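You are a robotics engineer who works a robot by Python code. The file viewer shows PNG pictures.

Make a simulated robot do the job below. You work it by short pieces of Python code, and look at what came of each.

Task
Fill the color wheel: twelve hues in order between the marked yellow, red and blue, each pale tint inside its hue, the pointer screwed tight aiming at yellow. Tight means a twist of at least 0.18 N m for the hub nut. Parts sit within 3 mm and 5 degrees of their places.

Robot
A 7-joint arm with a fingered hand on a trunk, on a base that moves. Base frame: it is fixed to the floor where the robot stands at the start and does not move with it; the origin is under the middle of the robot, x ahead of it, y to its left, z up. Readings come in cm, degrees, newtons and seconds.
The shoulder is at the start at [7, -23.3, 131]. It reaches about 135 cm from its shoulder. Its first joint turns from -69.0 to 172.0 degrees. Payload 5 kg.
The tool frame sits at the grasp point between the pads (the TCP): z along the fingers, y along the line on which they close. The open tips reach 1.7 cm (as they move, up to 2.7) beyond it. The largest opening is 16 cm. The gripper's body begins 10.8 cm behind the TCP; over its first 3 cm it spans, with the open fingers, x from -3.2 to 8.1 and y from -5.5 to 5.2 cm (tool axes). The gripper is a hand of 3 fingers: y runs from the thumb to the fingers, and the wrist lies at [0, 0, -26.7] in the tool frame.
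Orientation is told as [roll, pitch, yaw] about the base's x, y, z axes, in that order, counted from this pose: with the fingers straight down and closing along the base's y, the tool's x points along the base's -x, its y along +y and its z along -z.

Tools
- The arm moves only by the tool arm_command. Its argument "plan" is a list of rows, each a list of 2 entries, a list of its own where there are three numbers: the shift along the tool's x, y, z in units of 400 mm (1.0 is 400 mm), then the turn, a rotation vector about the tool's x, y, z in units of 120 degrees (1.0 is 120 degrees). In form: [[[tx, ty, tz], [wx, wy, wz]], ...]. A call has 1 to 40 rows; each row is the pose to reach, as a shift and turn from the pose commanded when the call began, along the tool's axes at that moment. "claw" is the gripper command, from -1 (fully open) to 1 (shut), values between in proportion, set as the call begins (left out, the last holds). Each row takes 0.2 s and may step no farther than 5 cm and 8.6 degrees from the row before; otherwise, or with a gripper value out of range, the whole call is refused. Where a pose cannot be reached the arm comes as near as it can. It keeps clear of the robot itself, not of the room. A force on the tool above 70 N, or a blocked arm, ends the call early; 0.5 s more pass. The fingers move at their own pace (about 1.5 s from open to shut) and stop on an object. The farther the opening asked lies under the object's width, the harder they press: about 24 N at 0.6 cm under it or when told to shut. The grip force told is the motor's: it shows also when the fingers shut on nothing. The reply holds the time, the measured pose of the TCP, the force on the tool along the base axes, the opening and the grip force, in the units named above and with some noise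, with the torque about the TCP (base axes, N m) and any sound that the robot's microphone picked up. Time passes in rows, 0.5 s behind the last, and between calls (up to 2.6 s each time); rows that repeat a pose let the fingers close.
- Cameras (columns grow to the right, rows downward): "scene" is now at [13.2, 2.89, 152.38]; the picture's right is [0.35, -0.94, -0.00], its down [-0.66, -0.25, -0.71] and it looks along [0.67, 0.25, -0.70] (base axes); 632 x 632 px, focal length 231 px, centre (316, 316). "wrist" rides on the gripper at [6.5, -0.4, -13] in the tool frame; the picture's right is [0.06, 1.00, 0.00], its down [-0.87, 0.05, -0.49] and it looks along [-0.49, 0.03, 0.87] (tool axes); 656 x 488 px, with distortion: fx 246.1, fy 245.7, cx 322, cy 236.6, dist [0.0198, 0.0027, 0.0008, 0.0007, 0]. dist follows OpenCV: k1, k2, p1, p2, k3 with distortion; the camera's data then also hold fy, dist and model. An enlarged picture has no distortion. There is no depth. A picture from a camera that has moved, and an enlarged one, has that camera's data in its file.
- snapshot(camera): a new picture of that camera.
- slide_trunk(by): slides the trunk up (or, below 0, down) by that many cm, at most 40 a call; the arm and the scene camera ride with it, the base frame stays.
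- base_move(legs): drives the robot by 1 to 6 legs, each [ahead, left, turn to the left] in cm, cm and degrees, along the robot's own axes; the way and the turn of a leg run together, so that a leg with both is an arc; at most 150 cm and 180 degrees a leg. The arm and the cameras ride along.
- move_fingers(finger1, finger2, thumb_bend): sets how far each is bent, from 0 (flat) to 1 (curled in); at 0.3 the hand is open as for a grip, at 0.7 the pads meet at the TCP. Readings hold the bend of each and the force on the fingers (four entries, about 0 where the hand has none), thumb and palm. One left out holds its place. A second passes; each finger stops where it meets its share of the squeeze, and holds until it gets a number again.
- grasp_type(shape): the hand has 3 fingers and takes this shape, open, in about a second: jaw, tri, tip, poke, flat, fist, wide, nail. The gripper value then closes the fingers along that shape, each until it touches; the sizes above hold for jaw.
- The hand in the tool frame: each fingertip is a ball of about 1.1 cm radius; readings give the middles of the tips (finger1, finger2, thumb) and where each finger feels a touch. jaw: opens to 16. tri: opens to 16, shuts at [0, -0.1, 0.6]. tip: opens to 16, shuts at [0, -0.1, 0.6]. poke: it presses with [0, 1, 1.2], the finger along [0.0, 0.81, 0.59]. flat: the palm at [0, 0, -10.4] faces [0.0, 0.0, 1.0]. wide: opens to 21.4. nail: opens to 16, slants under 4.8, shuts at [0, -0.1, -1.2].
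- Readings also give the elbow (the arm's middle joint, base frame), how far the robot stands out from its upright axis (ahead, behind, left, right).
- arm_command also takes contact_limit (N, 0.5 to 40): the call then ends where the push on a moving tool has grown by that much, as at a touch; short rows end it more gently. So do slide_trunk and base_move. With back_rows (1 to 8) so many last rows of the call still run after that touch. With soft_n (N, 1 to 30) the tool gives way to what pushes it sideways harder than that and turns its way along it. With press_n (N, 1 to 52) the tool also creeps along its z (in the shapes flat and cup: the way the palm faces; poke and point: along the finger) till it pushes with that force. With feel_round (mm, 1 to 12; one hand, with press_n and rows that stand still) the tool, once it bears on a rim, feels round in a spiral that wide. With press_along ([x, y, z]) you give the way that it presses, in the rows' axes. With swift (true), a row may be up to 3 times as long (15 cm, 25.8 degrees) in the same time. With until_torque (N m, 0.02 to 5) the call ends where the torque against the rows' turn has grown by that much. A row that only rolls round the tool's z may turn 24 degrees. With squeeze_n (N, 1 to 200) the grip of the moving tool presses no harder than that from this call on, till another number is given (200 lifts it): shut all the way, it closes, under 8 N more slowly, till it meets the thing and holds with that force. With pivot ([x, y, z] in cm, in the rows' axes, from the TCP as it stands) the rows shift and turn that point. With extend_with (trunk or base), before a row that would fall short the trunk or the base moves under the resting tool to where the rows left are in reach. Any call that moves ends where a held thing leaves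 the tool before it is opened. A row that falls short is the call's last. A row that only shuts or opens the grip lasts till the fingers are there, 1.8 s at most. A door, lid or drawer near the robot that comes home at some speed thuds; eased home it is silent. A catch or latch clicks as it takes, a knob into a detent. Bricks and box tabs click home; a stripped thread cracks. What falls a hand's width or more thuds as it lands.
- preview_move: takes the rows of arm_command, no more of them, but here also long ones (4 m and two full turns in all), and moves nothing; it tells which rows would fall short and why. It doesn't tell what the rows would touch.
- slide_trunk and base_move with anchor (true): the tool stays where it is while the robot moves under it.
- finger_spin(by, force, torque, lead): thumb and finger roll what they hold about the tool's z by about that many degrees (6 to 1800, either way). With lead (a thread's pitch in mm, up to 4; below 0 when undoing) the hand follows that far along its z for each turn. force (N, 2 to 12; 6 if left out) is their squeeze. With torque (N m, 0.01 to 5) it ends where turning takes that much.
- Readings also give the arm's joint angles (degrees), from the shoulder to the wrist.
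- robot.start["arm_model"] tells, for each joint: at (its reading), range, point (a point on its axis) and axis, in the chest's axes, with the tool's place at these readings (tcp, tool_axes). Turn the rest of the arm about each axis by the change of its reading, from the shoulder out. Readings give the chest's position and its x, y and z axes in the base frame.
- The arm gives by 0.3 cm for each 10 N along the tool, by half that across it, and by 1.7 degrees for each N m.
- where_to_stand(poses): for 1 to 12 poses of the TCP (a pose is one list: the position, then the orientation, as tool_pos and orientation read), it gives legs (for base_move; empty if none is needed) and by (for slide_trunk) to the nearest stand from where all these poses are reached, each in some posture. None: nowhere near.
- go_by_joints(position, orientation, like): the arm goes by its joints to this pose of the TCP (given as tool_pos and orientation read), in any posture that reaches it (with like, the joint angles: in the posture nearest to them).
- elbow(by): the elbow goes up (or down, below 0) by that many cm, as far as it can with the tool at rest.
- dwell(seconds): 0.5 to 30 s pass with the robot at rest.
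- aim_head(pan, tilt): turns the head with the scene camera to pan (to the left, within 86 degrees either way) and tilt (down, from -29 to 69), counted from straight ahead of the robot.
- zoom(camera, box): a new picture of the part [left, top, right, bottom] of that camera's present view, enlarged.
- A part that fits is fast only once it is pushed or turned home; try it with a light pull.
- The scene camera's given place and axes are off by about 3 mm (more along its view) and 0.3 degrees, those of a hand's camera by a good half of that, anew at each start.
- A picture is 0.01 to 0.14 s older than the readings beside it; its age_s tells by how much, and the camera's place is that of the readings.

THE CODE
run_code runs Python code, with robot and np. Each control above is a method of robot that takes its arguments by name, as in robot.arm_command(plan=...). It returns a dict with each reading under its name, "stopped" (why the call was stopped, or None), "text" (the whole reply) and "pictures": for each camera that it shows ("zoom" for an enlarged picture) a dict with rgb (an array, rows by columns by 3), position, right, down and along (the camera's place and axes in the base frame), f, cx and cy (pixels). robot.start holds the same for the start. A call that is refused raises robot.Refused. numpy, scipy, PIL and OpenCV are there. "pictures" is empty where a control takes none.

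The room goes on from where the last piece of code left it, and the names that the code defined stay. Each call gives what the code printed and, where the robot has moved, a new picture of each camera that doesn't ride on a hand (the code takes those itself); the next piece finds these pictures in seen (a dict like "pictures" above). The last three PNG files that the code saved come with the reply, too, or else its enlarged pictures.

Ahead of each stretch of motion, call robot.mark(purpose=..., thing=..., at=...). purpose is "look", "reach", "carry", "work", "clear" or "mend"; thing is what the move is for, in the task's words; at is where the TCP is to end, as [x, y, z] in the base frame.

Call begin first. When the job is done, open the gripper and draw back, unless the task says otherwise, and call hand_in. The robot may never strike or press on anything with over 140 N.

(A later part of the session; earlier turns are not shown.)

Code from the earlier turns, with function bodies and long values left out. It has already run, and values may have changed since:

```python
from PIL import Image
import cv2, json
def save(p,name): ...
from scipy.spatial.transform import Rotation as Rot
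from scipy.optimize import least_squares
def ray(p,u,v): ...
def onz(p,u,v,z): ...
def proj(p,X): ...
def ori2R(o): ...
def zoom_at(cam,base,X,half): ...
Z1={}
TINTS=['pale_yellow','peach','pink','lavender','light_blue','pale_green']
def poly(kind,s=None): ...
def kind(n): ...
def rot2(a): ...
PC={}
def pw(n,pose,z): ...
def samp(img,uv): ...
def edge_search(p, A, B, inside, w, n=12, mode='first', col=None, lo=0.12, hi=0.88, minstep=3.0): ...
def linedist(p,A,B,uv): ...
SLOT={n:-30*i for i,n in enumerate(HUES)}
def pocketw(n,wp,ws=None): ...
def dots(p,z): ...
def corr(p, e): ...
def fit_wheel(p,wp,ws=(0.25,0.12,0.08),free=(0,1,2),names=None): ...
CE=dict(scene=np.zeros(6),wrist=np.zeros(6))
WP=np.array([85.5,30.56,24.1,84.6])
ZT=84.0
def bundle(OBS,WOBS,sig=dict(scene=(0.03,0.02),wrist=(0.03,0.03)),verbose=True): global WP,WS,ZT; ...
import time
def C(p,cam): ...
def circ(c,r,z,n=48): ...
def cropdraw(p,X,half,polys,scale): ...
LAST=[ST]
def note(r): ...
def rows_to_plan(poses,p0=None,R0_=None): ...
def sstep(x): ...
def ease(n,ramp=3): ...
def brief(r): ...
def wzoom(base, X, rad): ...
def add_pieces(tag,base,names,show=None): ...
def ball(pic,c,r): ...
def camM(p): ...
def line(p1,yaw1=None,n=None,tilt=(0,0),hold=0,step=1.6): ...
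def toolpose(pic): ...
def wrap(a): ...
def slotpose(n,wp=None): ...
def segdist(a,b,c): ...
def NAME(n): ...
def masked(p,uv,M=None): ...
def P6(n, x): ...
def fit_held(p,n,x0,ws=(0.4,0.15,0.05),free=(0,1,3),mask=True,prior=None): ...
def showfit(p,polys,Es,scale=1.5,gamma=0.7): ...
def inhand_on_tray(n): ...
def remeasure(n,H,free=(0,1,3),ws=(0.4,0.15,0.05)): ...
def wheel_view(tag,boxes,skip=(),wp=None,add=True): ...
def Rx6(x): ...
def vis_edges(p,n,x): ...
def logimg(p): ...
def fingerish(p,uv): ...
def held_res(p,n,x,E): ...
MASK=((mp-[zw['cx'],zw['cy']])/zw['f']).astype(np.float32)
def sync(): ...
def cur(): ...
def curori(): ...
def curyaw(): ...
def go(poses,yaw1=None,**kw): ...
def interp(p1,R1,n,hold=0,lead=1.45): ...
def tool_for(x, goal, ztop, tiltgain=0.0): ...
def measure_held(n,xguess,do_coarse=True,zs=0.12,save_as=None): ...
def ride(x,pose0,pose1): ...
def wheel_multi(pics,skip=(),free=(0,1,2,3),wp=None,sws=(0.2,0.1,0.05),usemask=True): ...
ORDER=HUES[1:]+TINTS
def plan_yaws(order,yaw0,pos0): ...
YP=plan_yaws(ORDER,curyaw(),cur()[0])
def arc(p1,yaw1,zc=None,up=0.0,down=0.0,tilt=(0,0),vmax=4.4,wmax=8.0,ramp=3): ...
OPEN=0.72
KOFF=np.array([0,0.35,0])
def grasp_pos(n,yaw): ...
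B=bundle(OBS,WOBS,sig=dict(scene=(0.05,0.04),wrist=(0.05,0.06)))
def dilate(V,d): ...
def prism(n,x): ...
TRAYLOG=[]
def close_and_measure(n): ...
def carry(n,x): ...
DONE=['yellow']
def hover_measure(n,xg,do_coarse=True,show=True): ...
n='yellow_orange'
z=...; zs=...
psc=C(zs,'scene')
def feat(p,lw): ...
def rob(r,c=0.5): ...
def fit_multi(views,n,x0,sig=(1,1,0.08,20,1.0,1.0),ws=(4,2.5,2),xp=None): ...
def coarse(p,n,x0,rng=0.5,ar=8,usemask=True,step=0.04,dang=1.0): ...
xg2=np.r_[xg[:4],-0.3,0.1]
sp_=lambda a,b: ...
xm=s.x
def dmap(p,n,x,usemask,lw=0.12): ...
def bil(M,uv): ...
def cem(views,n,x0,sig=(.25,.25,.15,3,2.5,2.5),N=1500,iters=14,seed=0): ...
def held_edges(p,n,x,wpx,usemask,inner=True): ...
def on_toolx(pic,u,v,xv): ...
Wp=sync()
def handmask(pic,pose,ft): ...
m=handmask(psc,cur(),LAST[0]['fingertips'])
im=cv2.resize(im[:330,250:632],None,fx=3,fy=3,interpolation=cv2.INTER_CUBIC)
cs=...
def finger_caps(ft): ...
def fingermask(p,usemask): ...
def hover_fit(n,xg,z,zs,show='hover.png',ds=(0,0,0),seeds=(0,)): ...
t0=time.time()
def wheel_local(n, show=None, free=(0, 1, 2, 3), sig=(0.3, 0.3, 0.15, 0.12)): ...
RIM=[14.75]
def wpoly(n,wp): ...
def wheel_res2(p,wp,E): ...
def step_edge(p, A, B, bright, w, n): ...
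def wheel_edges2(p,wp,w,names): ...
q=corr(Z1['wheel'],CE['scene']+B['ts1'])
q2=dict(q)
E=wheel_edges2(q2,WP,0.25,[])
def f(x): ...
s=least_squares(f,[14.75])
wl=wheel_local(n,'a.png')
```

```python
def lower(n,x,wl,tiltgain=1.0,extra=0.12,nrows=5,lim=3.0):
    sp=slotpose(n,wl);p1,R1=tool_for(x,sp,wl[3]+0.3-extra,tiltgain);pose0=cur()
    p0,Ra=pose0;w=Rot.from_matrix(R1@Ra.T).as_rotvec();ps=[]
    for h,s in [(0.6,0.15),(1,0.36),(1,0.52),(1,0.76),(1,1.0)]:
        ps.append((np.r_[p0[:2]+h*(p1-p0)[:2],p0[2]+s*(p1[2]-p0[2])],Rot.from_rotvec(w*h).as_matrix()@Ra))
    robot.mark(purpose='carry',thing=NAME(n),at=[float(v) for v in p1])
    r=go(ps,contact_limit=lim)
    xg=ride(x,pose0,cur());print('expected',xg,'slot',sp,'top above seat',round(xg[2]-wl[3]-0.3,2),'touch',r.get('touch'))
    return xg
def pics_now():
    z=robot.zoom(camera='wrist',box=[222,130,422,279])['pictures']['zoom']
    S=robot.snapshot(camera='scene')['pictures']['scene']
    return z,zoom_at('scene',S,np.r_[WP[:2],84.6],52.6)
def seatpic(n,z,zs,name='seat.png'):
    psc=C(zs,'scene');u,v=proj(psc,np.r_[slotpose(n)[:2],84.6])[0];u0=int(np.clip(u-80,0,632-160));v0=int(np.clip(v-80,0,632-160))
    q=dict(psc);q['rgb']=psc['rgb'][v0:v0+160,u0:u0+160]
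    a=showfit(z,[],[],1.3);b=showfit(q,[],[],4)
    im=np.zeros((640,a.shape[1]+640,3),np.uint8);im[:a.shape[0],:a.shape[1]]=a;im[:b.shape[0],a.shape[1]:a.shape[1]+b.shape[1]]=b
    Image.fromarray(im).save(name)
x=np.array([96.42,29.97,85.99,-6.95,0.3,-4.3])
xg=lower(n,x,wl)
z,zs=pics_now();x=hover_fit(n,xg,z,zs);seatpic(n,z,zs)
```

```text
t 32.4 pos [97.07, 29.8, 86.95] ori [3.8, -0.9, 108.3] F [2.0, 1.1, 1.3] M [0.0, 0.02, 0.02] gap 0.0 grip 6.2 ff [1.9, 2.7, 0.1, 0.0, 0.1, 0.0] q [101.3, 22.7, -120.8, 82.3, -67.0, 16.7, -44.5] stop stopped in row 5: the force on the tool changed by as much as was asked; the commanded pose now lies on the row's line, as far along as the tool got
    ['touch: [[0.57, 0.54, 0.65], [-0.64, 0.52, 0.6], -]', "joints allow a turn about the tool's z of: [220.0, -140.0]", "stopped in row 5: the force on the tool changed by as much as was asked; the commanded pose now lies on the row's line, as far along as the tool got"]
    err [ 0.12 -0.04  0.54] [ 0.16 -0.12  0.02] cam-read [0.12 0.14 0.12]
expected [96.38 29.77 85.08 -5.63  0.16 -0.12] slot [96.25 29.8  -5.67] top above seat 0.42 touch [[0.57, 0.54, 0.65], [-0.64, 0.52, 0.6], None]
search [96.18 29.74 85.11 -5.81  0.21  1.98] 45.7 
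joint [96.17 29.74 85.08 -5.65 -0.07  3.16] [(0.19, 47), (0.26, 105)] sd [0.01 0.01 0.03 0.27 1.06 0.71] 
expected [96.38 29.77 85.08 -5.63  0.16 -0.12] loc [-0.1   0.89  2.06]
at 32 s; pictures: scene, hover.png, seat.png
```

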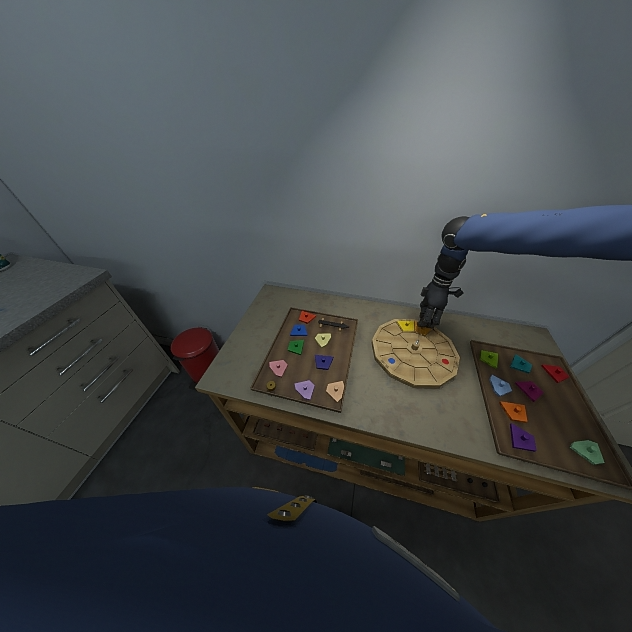

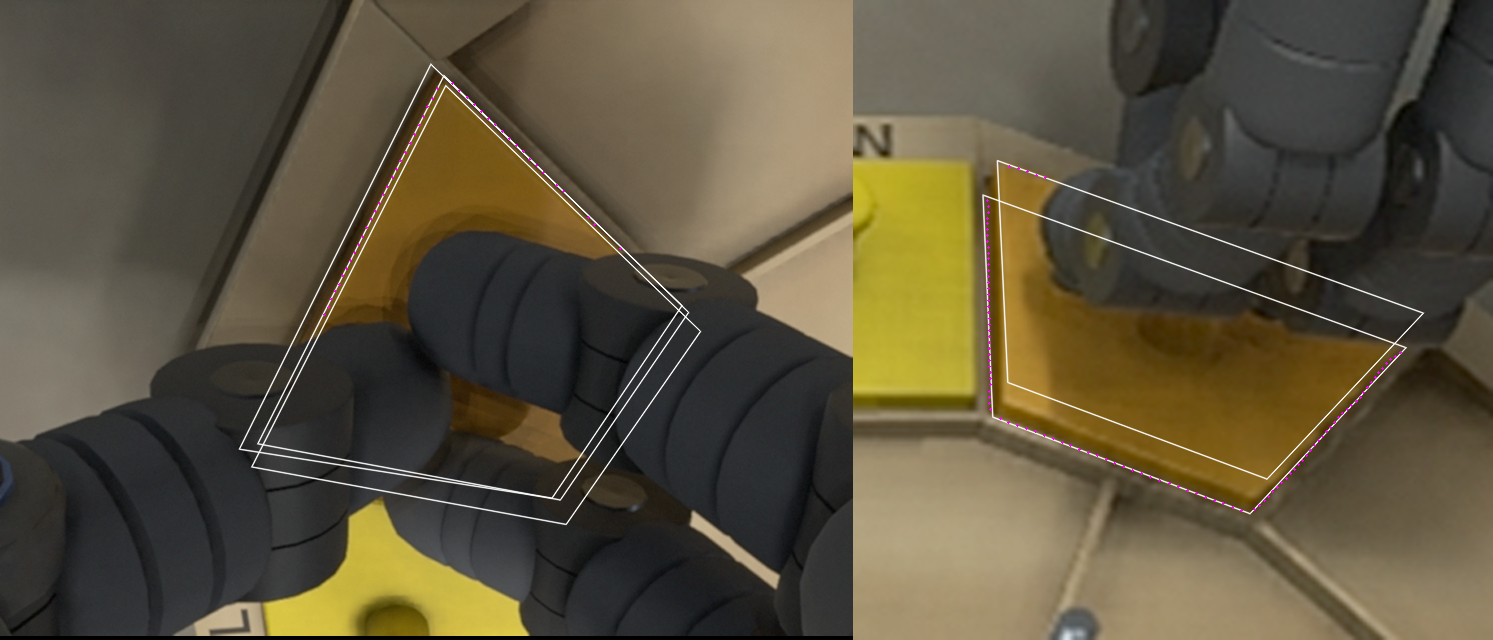

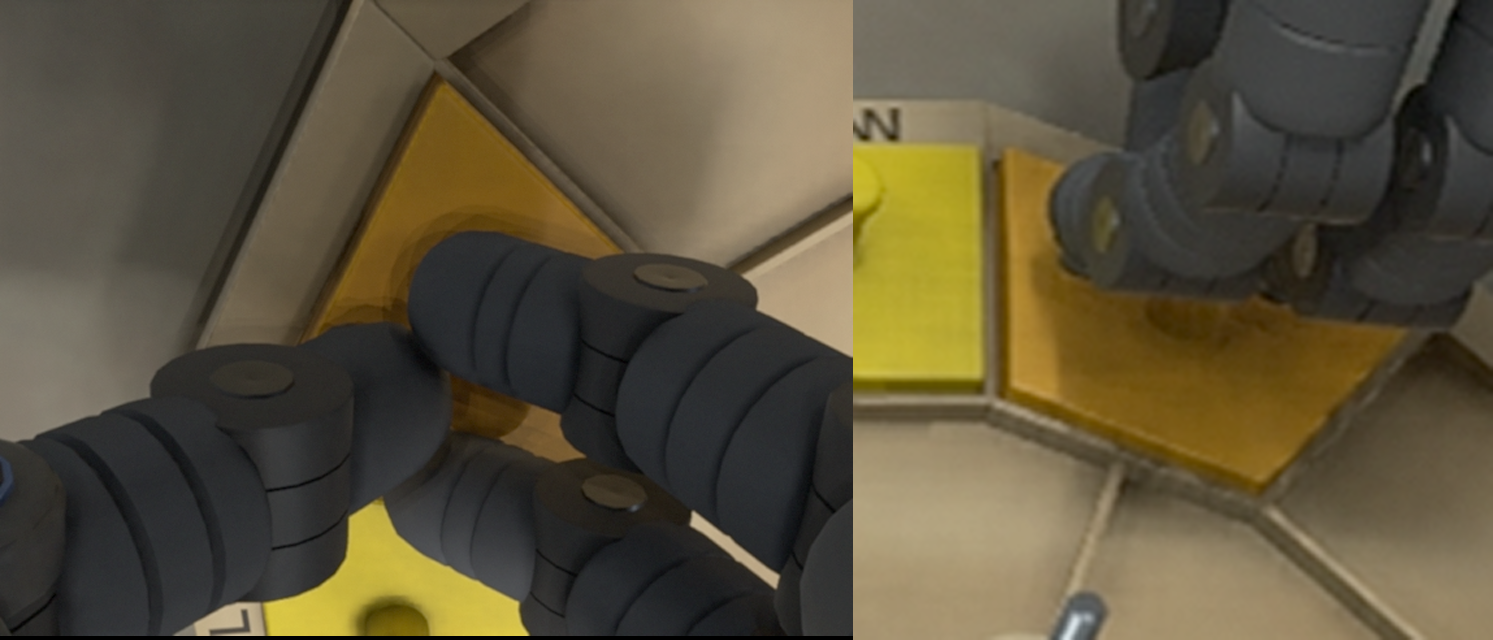

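```python
DONE.append('yellow_orange')
GZ=[85.12]
def grasp_pos(n,yaw): return np.r_[PC[n][:2],GZ[0]]-ori2R([0,0,yaw])@KOFF
def to_piece(n,above=2.2):
    yw=YP[n][0];g=grasp_pos(n,yw)+[0,0,above]
    zc=92.6 if segdist(cur()[0][:2],g[:2],WP[:2])<7.5 else 90.3
    ps=[cur()]+arc(g,yw,zc=zc,up=1,down=1)
    pv=robot.preview_move(plan=rows_to_plan(ps))['text']
    if 'every row is in reach' not in pv: print(pv);raise RuntimeError('reach')
    robot.mark(purpose='reach',thing=NAME(n),at=[float(v) for v in g-[0,0,above]])
    return go(ps,yw,claw=OPEN)
def wheel_pic(name='wheel.png'):
    S=robot.snapshot(camera='scene')['pictures']['scene'];zs=zoom_at('scene',S,np.r_[WP[:2],84.6],52.6)
    Image.fromarray(showfit(zs,[],[],1.6,0.8)).save(name);return zs
n='orange'
r=to_piece(n)
zs=wheel_pic()
g=grasp_pos(n,YP[n][0]);g[2]=84.75
p0,Ra=cur();R1=ori2R([0,0,YP[n][0]])
ps=[(np.r_[g[:2],zz],R1) for zz in (86.6,86.0,85.6,85.35,85.2,85.05,84.9,84.75)]
r=go(ps,contact_limit=2.0);print(r.get('touch'),r['fingertips'],cur()[0])
```

```text
t 36.3 pos [75.14, -0.23, 87.27] ori [0.2, -0.2, 100.0] F [0.5, -0.2, 0.2] M [-0.04, 0.05, -0.01] gap 2.39 grip 0.2 ff [0.0, 0.1, 0.1, 0.0, 0.0, 0.1] q [110.1, 62.3, -126.9, 118.2, -69.1, -0.7, -42.7] stop None
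    ["joints allow a turn about the tool's z of: [210.0, -130.0]"]
    err [-0.1  -0.14  0.08] [0.08 0.11 0.18] cam-read [-0.01 -0.06  0.13]
t 38.2 pos [75.22, -0.3, 85.18] ori [0.1, -0.2, 100.0] F [-0.2, 0.6, 0.6] M [0.01, -0.04, 0.02] gap 2.38 grip 0.1 ff [0.0, 0.0, 0.0, 0.1, 0.0, 0.0] q [106.3, 62.6, -124.4, 117.3, -69.0, -2.4, -43.5] stop stopped in row 6: the force on the tool changed by as much as was asked; the commanded pose now lies on the row's line, as far along as the tool got
    ["joints allow a turn about the tool's z of: [210.0, -130.0]", "stopped in row 6: the force on the tool changed by as much as was asked; the commanded pose now lies on the row's line, as far along as the tool got"]
    err [ 0.02 -0.08  0.54] [0.19 0.13 0.15] cam-read [0.03 0.07 0.11]
None [[1.49, 2.22, 0.66], [-1.5, 2.18, 0.63], [-0.04, -2.43, 0.4]] [75.25 -0.23 85.29]
at 38 s; pictures: scene, wheel.png
```

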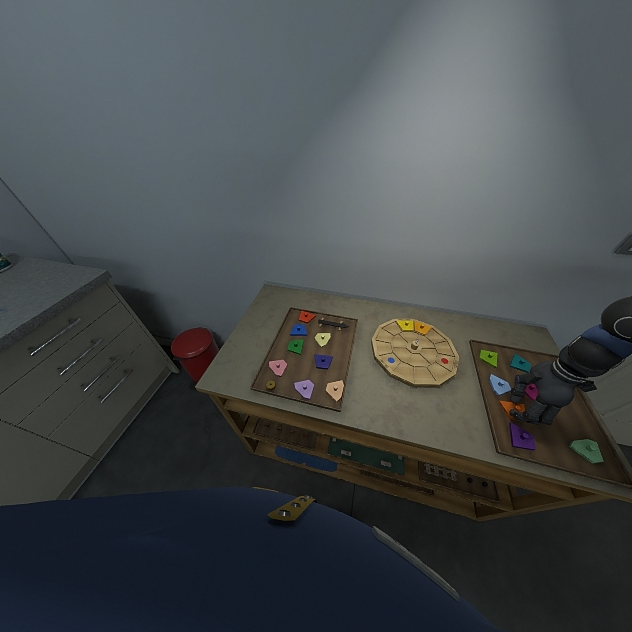

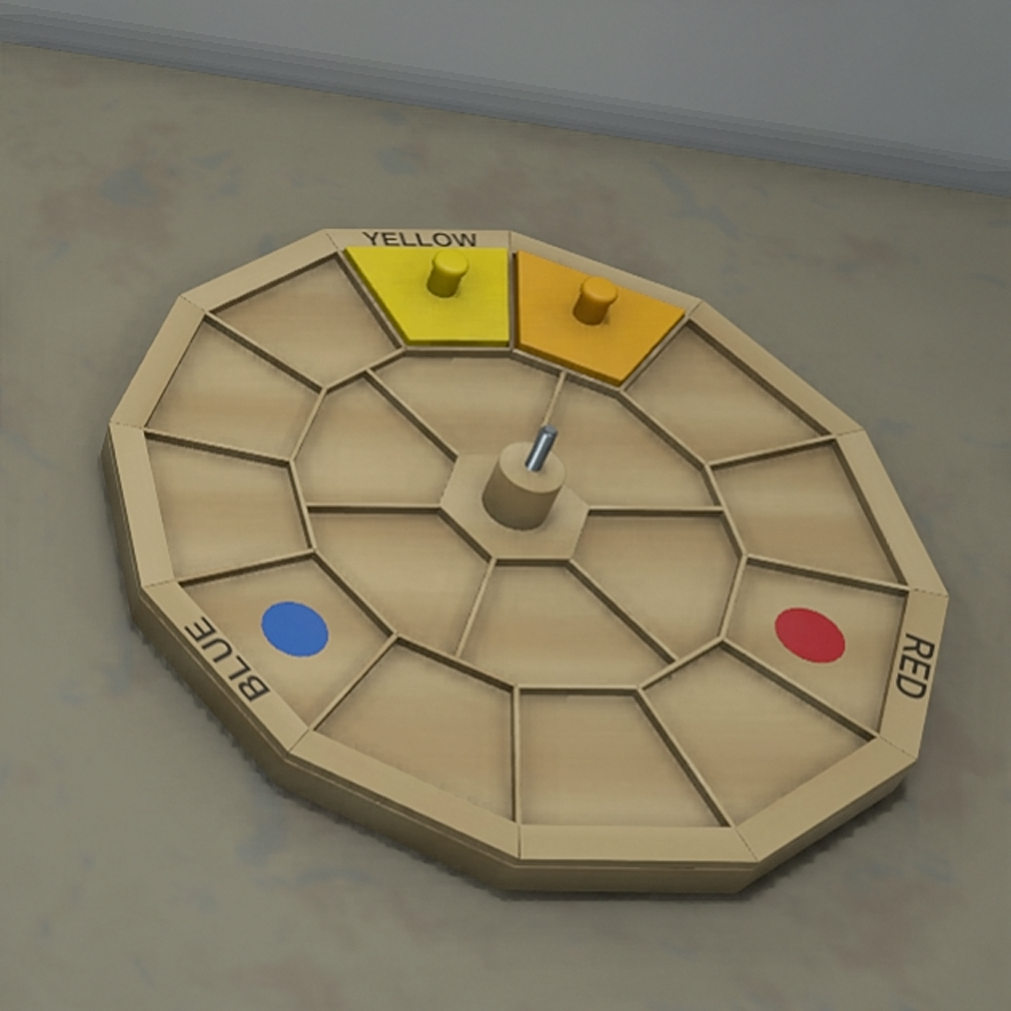

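```python
S=robot.snapshot(camera='scene')['pictures']['scene'];zs=zoom_at('scene',S,cur()[0]-[0,0,1],52.6);psc=C(zs,'scene')
p,R=cur();ft=np.array(LAST[0]['fingertips'])
Image.fromarray(cropdraw(psc,p-[0,0,1],110,[],5)).save('a.png')
z=robot.zoom(camera='wrist',box=[250,150,400,262])['pictures']['zoom'];pc=C(z,'wrist')
Image.fromarray(showfit(pc,[ball(pc,p+R@f,1.05) for f in ft]+[pw(n,PC[n],ZT)],[],2)).save('b.png')
```

```text
at 38 s; pictures: a.png, b.png
```

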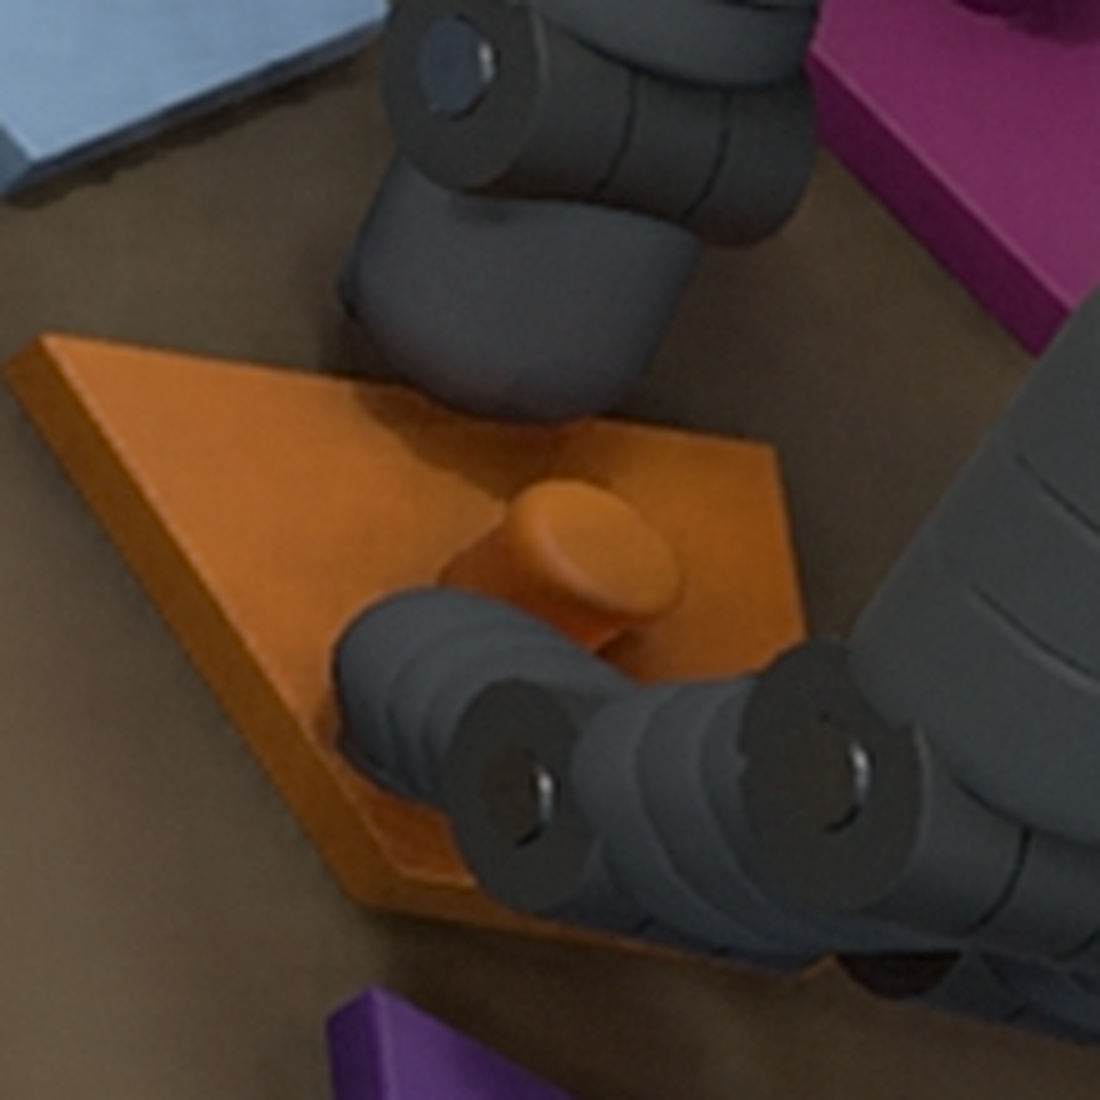

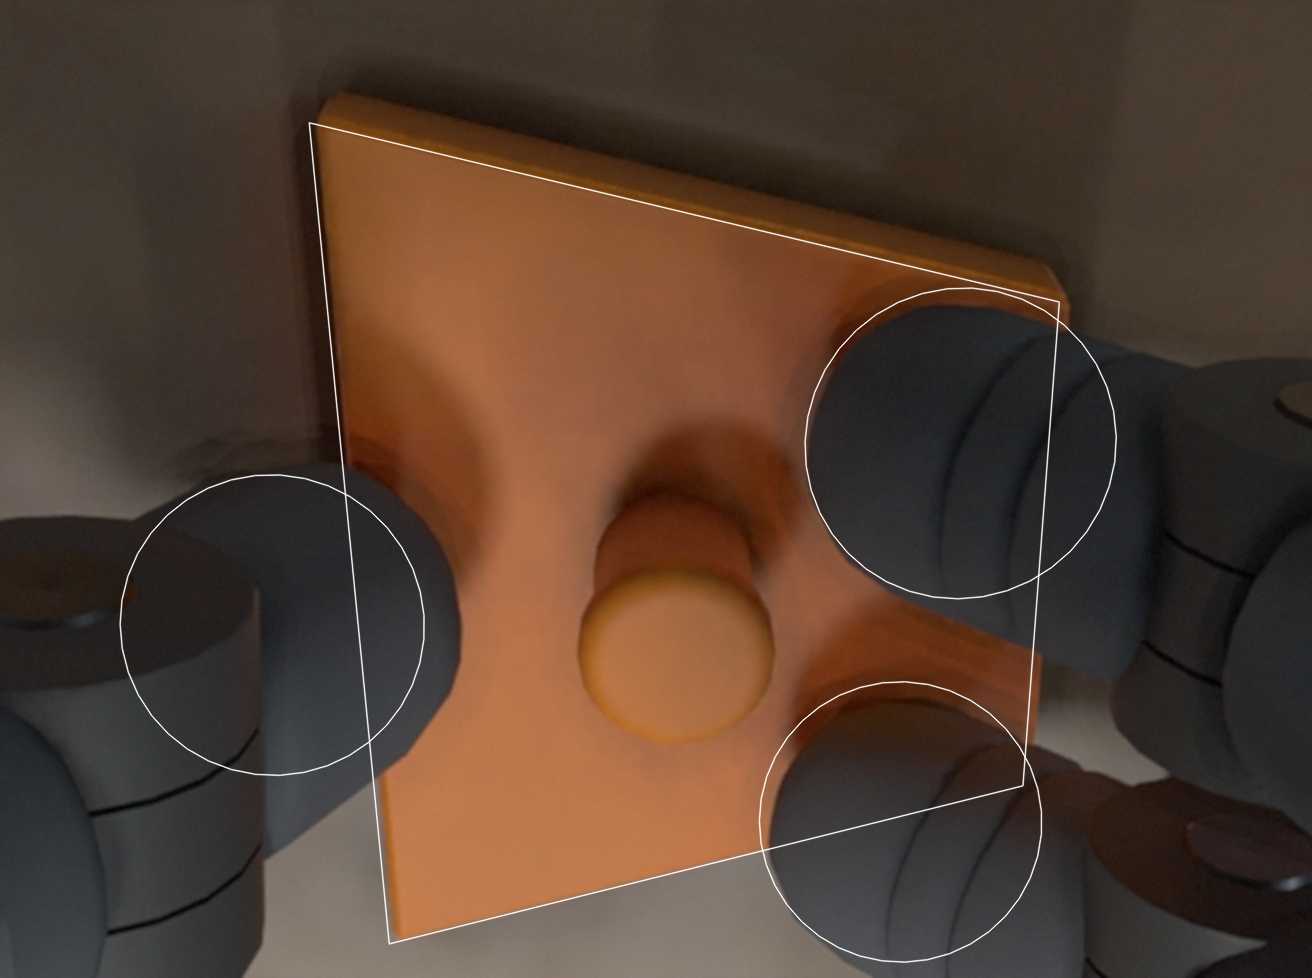

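```python
def close_and_measure(n,dz=0.0):
    robot.mark(purpose='reach',thing=NAME(n),at=[float(v) for v in cur()[0]])
    plan=[[[0,0,0],[0,0,0]]]*3 if abs(dz)<1e-6 else [[[0,0,dz/40],[0,0,0]]]*6
    r=note(robot.arm_command(plan=plan,claw=1,squeeze_n=6));sync();brief(r);print('    tips',r['fingertips'],'z',cur()[0][2])
    z=robot.zoom(camera='wrist',box=[222,130,422,279])['pictures']['zoom'];pc=C(z,'wrist');p,R=cur()
    xg=np.r_[(p+R@[0,0.6,0])[:2],ZT,PC[n][2],0,0]
    x1,sc=cem([(pc,True,1)],n,xg,sig=(.15,.15,.05,3,.5,.5),N=800)
    o=fit_multi([(pc,True,1)],n,x1,sig=(1,1,.1,20,.5,.5),ws=(3,2));x=o[0]
    print('on tray',n,x,o[2],'dz',round(x[2]-ZT,2),'turned',round(wrap(x[3]-PC[n][2]),1),'loc',R.T@(x[:3]-p))
    TRAYLOG.append((n,z,x.copy(),p.copy()))
    ff=r['finger forces'];ok=min(ff[0],ff[1],ff[4])>0.25 and r['finger_gap']<0.8
    return ok,x
ok,x=close_and_measure(n,0.07)
if ok:
    xg=carry(n,x);print(LAST[0]['fingertips'])
    z,zs=pics_now();x=hover_fit(n,xg,z,zs);wl=wheel_local(n);print('slot',slotpose(n,wl))
```

```text
t 39.9 pos [75.17, -0.09, 85.31] ori [0.2, -0.1, 100.2] F [1.1, -0.7, 1.2] M [0.01, -0.01, -0.01] gap 0.59 grip 4.5 ff [4.1, 1.6, 0.1, 0.0, 3.4, 0.0] q [106.2, 62.5, -124.4, 117.3, -69.0, -2.5, -43.4] stop None
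    ['mean force: [-0.33, -0.01, 1.5]', 'touch: [[1.06, 0.71, 1.1], [-0.56, 0.65, 0.53], [0.69, -2.02, 1.88]]', "joints allow a turn about the tool's z of: [210.0, -130.0]"]
    tips [[1.51, 1.0, 0.59], [-1.49, 0.85, 0.61], [0.02, -1.91, 0.54]] z 85.31265039055954
on tray orange [74.71 -0.25 83.59 14.54  0.05 -0.06] [(0.13, 66)] dz 0.15 turned -0.6 loc [0.02 0.52 1.72]
t 43.0 pos [94.85, 24.1, 87.76] ori [-0.1, -0.2, 49.8] F [-0.7, -0.8, 0.1] M [0.0, 0.0, -0.02] gap 0.58 grip 6.0 ff [1.8, 1.2, 0.0, 0.0, 1.9, 0.1] q [98.8, 32.3, -113.4, 90.8, -71.1, 6.7, 13.1] stop None
    ['touch: [[0.69, 0.64, 0.54], [-0.65, 0.71, 0.43], [-0.01, -0.38, 0.53]]', "joints allow a turn about the tool's z of: [160.0, -190.0]"]
    err [0.06 0.   0.01] [-0.05 -0.12 -0.13] cam-read [-0.08 -0.01  0.09]
[[1.5, 0.91, 0.51], [-1.53, 0.85, 0.54], [-0.01, -1.44, 0.33]]
search [ 94.5   24.35  86.   -33.87  -0.16  -1.11] 38.5 
joint [ 94.48  24.35  86.02 -33.68  -0.21  -1.13] [(0.37, 66), (0.3, 152)] sd [0.01 0.01 0.02 0.32 0.36 0.47] 
expected [ 94.37  24.41  85.98 -35.81  -0.2   -0.2 ] loc [-0.01  0.4   1.84]
wheel here [85.31 30.86 24.36 84.39] d [-0.06  0.02  0.04  0.07] sd [0.   0.   0.02 0.01] n 482 med 0.22
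slot [ 94.26  24.44 -35.64]
at 43 s; pictures: scene, hover.png
```

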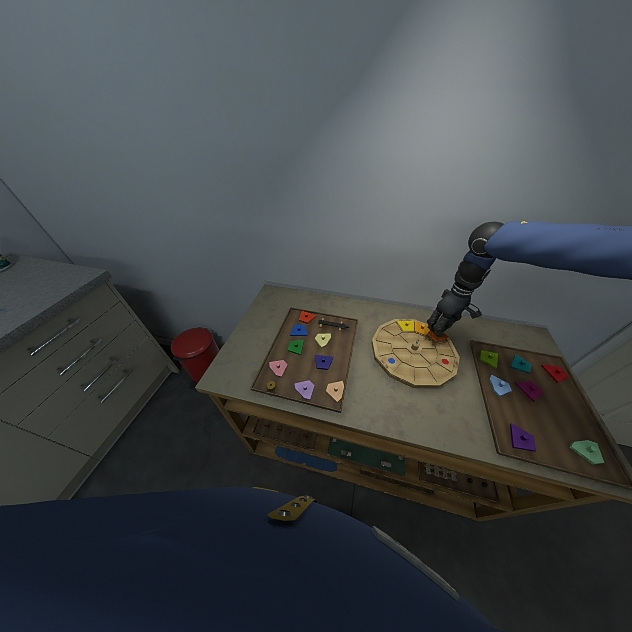

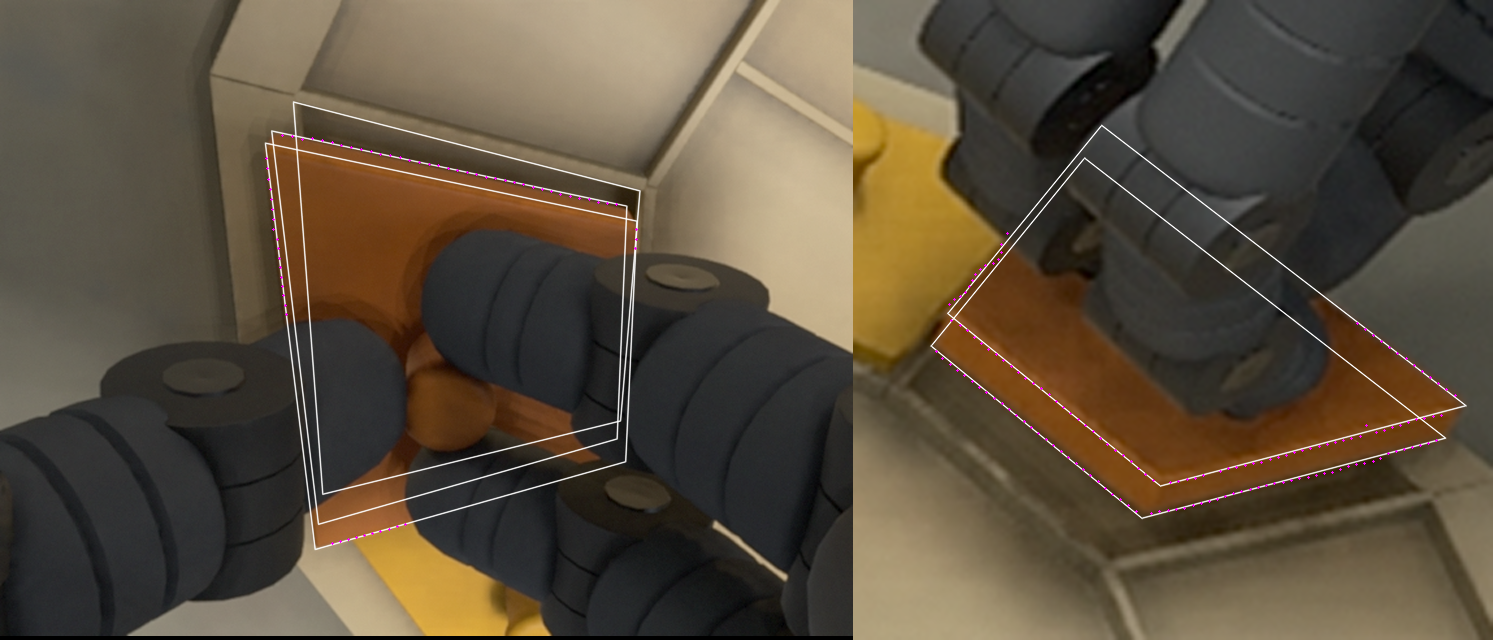

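```python
xg=lower(n,x,wl,tiltgain=0.0)
z,zs=pics_now();seatpic(n,z,zs)
```

```text
t 44.8 pos [94.58, 24.04, 86.45] ori [-0.4, 0.2, 48.0] F [0.5, 0.2, 2.1] M [0.0, 0.01, -0.01] gap 0.58 grip 5.7 ff [3.2, 1.5, 0.0, 0.1, 1.9, 0.0] q [97.8, 32.0, -113.4, 90.6, -70.9, 5.7, 14.9] stop stopped in row 5: the force on the tool changed by as much as was asked; the commanded pose now lies on the row's line, as far along as the tool got
    ['touch: [[0.95, 0.67, 0.93], [-0.7, 0.55, 0.41], [-0.1, -0.41, 0.51]]', "joints allow a turn about the tool's z of: [160.0, -200.0]", "stopped in row 5: the force on the tool changed by as much as was asked; the commanded pose now lies on the row's line, as far along as the tool got"]
    err [ 0.14 -0.05  0.11] [-0.4  -0.1   0.13] cam-read [0.1  0.08 0.08]
expected [ 94.4   24.38  84.68 -35.5   -0.65  -1.22] slot [ 94.26  24.44 -35.64] top above seat -0.01 touch [[0.95, 0.67, 0.93], [-0.7, 0.55, 0.41], [-0.1, -0.41, 0.51]]
at 45 s; pictures: scene, seat.png
```

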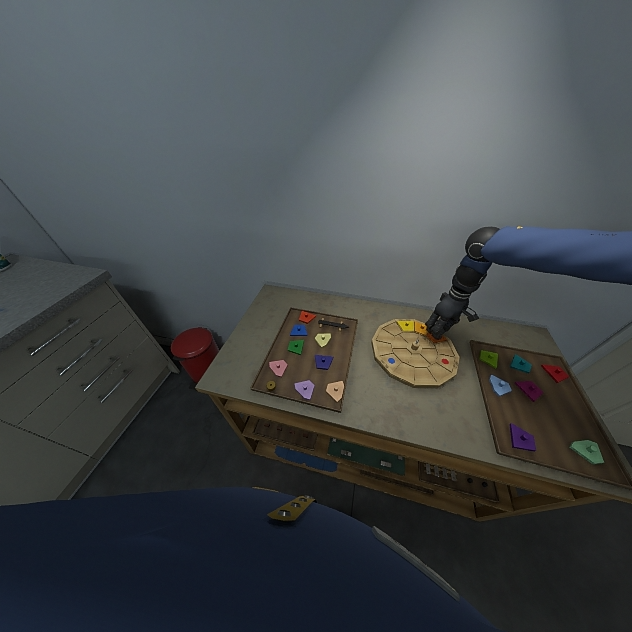

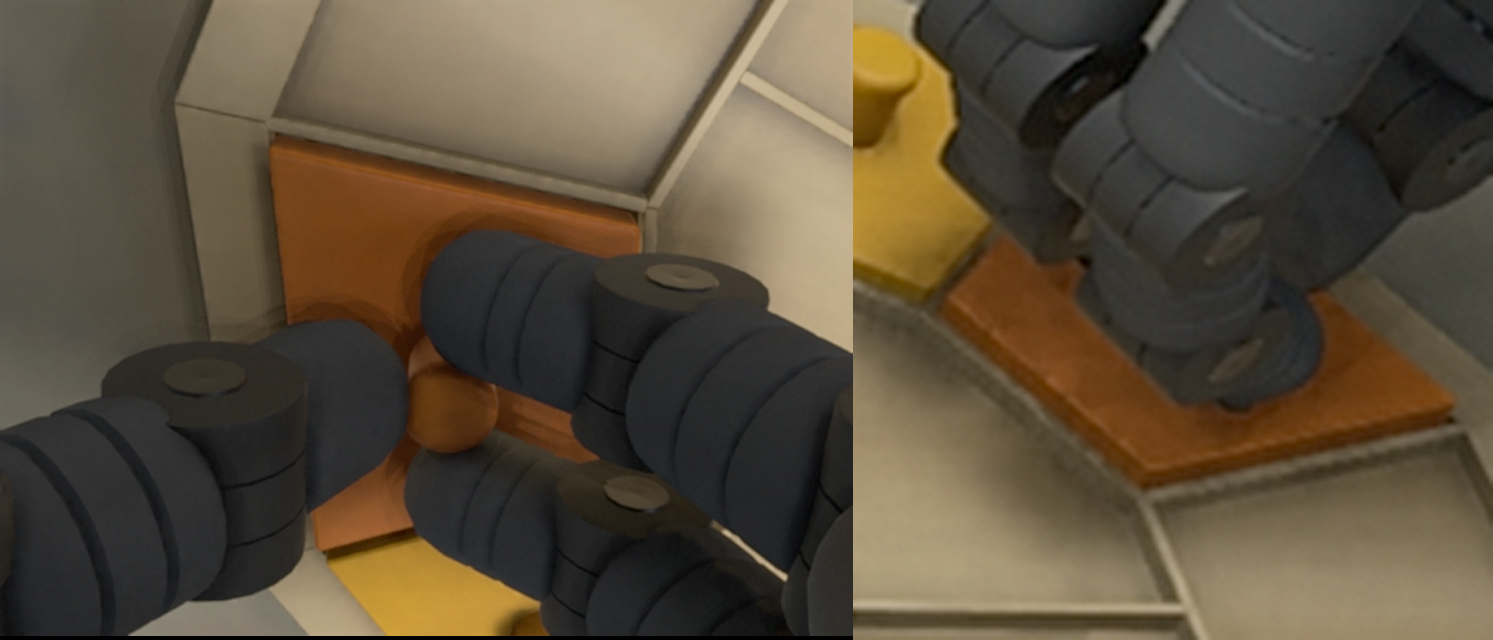

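```python
DONE.append('orange')
OPEN=0.79;KOFF=np.array([0,0.22,0]);GZ[0]=85.24
def plan_yaws(order,yaw0,pos0):
    G=np.arange(-85,246,5.);cost=np.zeros(1);prev_place=np.array([yaw0]);back=[];pos=np.array(pos0[:2]);info=[]
    for n in order:
        sp=slotpose(n);d=wrap(sp[2]-PC[n][2]);lo,hi=(-15,235) if PC[n][1]>30 else (-70,170)
        pl=G+d;ok=(G>=lo)&(G<=hi)&(pl>=-45)&(pl<=195)&(abs(wrap(G-90-PC[n][2]))>14)
        if n in TINTS: ok&=abs((pl-sp[2]+90)%180-90)<=35
        trav=np.linalg.norm(PC[n][:2]-pos)/4.4*0.8
        turn=abs(G[:,None]-prev_place[None,:])
        c=cost[None,:]+np.maximum(trav,turn/8)+turn*0.01+(((G+d/2-75)/100)**2*0.5)[:,None]
        back.append(c.argmin(1));cost=np.where(ok,c.min(1),1e9);prev_place=pl;pos=sp[:2];info.append(d)
    j=cost.argmin();out={}
    for n,b,d in list(zip(order,back,info))[::-1]: out[n]=(G[j],G[j]+d);j=b[j]
    return {n:out[n] for n in order}
YP=plan_yaws([m for m in ORDER if m not in DONE],curyaw(),cur()[0]);print({k:np.round(v).tolist() for k,v in YP.items()})
def check_piece(n):
    base=sync();z=robot.zoom(camera='wrist',box=[222,115,422,264])['pictures']['zoom'];pc=C(z,'wrist')
    o=fit_multi([(pc,True,1)],n,[*PC[n][:2],ZT,PC[n][2],0,0],sig=(.3,.3,.06,2,.1,.1),ws=(8,4,2))
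    d=o[0][:2]-PC[n][:2];print('seen',n,o[0],o[2],'d',d,'sd',o[3][:3])
    return d if np.linalg.norm(d)<0.3 else np.zeros(2)
def descend(n,d=(0,0)):
    yw=YP[n][0];g=grasp_pos(n,yw)+np.r_[d,0];p0,_=cur();R1=ori2R([0,0,yw])
    ps=[(np.r_[g[:2],p0[2]+s*(g[2]-p0[2])],R1) for s in (0.35,0.75,0.94,1)]
    return go(ps)
def close_and_measure(n):
    r=note(robot.arm_command(plan=[[[0,0,0],[0,0,0]]]*3,claw=1,squeeze_n=5));sync();brief(r);print('    tips',r['fingertips'],'z',cur()[0][2])
    z=robot.zoom(camera='wrist',box=[222,130,422,279])['pictures']['zoom'];pc=C(z,'wrist');p,R=cur()
    xg=np.r_[(p+R@[0,0.5,0])[:2],ZT,PC[n][2],0,0]
    x1,sc=cem([(pc,True,1)],n,xg,sig=(.15,.15,.05,3,.5,.5),N=800)
    o=fit_multi([(pc,True,1)],n,x1,sig=(1,1,.1,20,.5,.5),ws=(3,2));x=o[0]
    print('on tray',n,x,o[2],'dz',round(x[2]-ZT,2),'turned',round(wrap(x[3]-PC[n][2]),1),'loc',R.T@(x[:3]-p))
    TRAYLOG.append((n,z,x.copy(),p.copy()))
    ff=r['finger forces'];ok=min(ff[0],ff[1],ff[4])>0.25 and r['finger_gap']<0.8 and r['fingertips'][2][1]>-1.75
    return ok,x
def fetch(n):
    global x,xg,wl,z,zs
    to_piece(n);wheel_pic();d=check_piece(n);descend(n,d*0.8)
    ok,x=close_and_measure(n)
    if not ok: print('GRIP DOUBTFUL');save(TRAYLOG[-1][1],'grip.png');return False
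    xg=carry(n,x);print('    tips',LAST[0]['fingertips'])
    z,zs=pics_now();x=hover_fit(n,xg,z,zs);wl=wheel_local(n);print('slot',slotpose(n,wl));return True
n='red_orange';fetch(n)
```

```text
{'red_orange': [45.0, -21.0], 'red': [-70.0, 73.0], 'red_violet': [25.0, 128.0], 'violet': [20.0, 134.0], 'blue_violet': [35.0, 192.0], 'blue': [130.0, 70.0], 'blue_green': [0.0, 42.0], 'green': [-10.0, 146.0], 'yellow_green': [10.0, 160.0], 'pale_yellow': [55.0, 173.0], 'peach': [65.0, 111.0], 'pink': [10.0, 119.0], 'lavender': [125.0, 170.0], 'light_blue': [105.0, 145.0], 'pale_green': [65.0, 118.0]}
t 49.8 pos [84.15, 74.18, 87.71] ori [0.5, -0.1, 44.8] F [-0.3, -0.5, -0.1] M [0.02, 0.01, 0.02] gap 1.67 grip 0.0 ff [0.0, 0.1, 0.0, 0.1, 0.0, 0.0] q [96.7, -12.7, -111.7, 67.4, -70.4, 14.7, 41.3] stop None
    ["joints allow a turn about the tool's z of: [130.0, -240.0]"]
    err [ 0.22 -0.05  0.23] [ 0.37  0.19 -0.17] cam-read [ 0.02  0.06 -0.04]
seen red_orange [83.8  74.5  83.47 -0.05 -0.   -0.  ] [(0.08, 71)] d [-0.    0.06] sd [0.01 0.01 0.04]
t 50.9 pos [83.81, 74.3, 85.31] ori [0.0, 0.2, 44.8] F [-0.4, -0.5, 2.7] M [0.01, -0.01, 0.02] gap 1.68 grip 0.1 ff [1.1, 1.0, 0.1, 0.0, 0.9, 0.0] q [95.1, -13.4, -112.6, 66.4, -69.9, 13.6, 41.1] stop None
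    ['touch: [[1.42, 1.68, 1.96], [-1.54, 1.73, 1.8], [-0.19, -2.29, 1.83]]', "joints allow a turn about the tool's z of: [140.0, -230.0]"]
    err [-0.07 -0.04  0.08] [-0.17  0.05 -0.09] cam-read [ 0.07 -0.    0.01]
t 52.0 pos [83.85, 74.37, 85.29] ori [-0.1, 0.2, 44.8] F [0.5, -0.8, 2.4] M [-0.04, -0.02, 0.02] gap 0.26 grip 5.5 ff [2.1, 1.6, 0.1, 0.0, 5.7, 0.0] q [95.1, -13.4, -112.7, 66.4, -70.0, 13.6, 41.1] stop None
    ['mean force: [0.17, -0.05, 4.04]', 'touch: [[0.65, 0.61, 0.45], [-0.61, 0.6, 0.5], [-0.07, -1.0, 1.2]]', "joints allow a turn about the tool's z of: [140.0, -230.0]"]
    tips [[1.5, 0.86, 0.58], [-1.41, 0.89, 0.53], [-0.1, -1.32, 0.39]] z 85.36927093679672
on tray red_orange [83.7  74.59 83.57 -1.11  0.3  -0.4 ] [(0.09, 69)] dz 0.12 turned -1.1 loc [-0.04  0.45  1.8 ]
t 57.1 pos [89.65, 20.43, 87.65] ori [0.1, 0.0, -19.8] F [-0.2, -1.0, 0.0] M [0.0, -0.02, -0.01] gap 0.28 grip 4.8 ff [2.3, 1.9, 0.0, 0.1, 2.6, 0.0] q [102.5, 36.9, -118.5, 100.1, -67.7, 6.0, 86.3] stop None
    ['touch: [[0.78, 0.56, 0.5], [-0.75, 0.6, 0.48], [-0.03, -0.35, 0.63]]', "joints allow a turn about the tool's z of: [90.0, -260.0]"]
    err [ 0.05  0.09 -0.27] [ 0.15  0.04 -0.02] cam-read [ 0.12  0.06 -0.02]
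    tips [[1.5, 0.86, 0.58], [-1.41, 0.89, 0.53], [-0.1, -1.32, 0.39]]
search [ 90.01  20.97  85.63 -65.58  -0.26  -1.58] 37.7 
joint [ 90.    20.97  85.66 -65.5    0.53  -2.24] [(0.14, 59), (0.34, 128)] sd [0.01 0.01 0.03 0.24 0.51 0.57] 
expected [ 89.95  20.9   85.71 -65.7   -0.05  -0.6 ] loc [-0.06  0.53  1.97]
wheel here [85.53 30.77 24.28 84.31] d [ 0.17 -0.07 -0.03 -0.01] sd [0.   0.   0.02 0.01] n 434 med 0.36
slot [ 90.06  20.74 -65.72]
at 57 s; pictures: scene, wheel.png, hover.png
```

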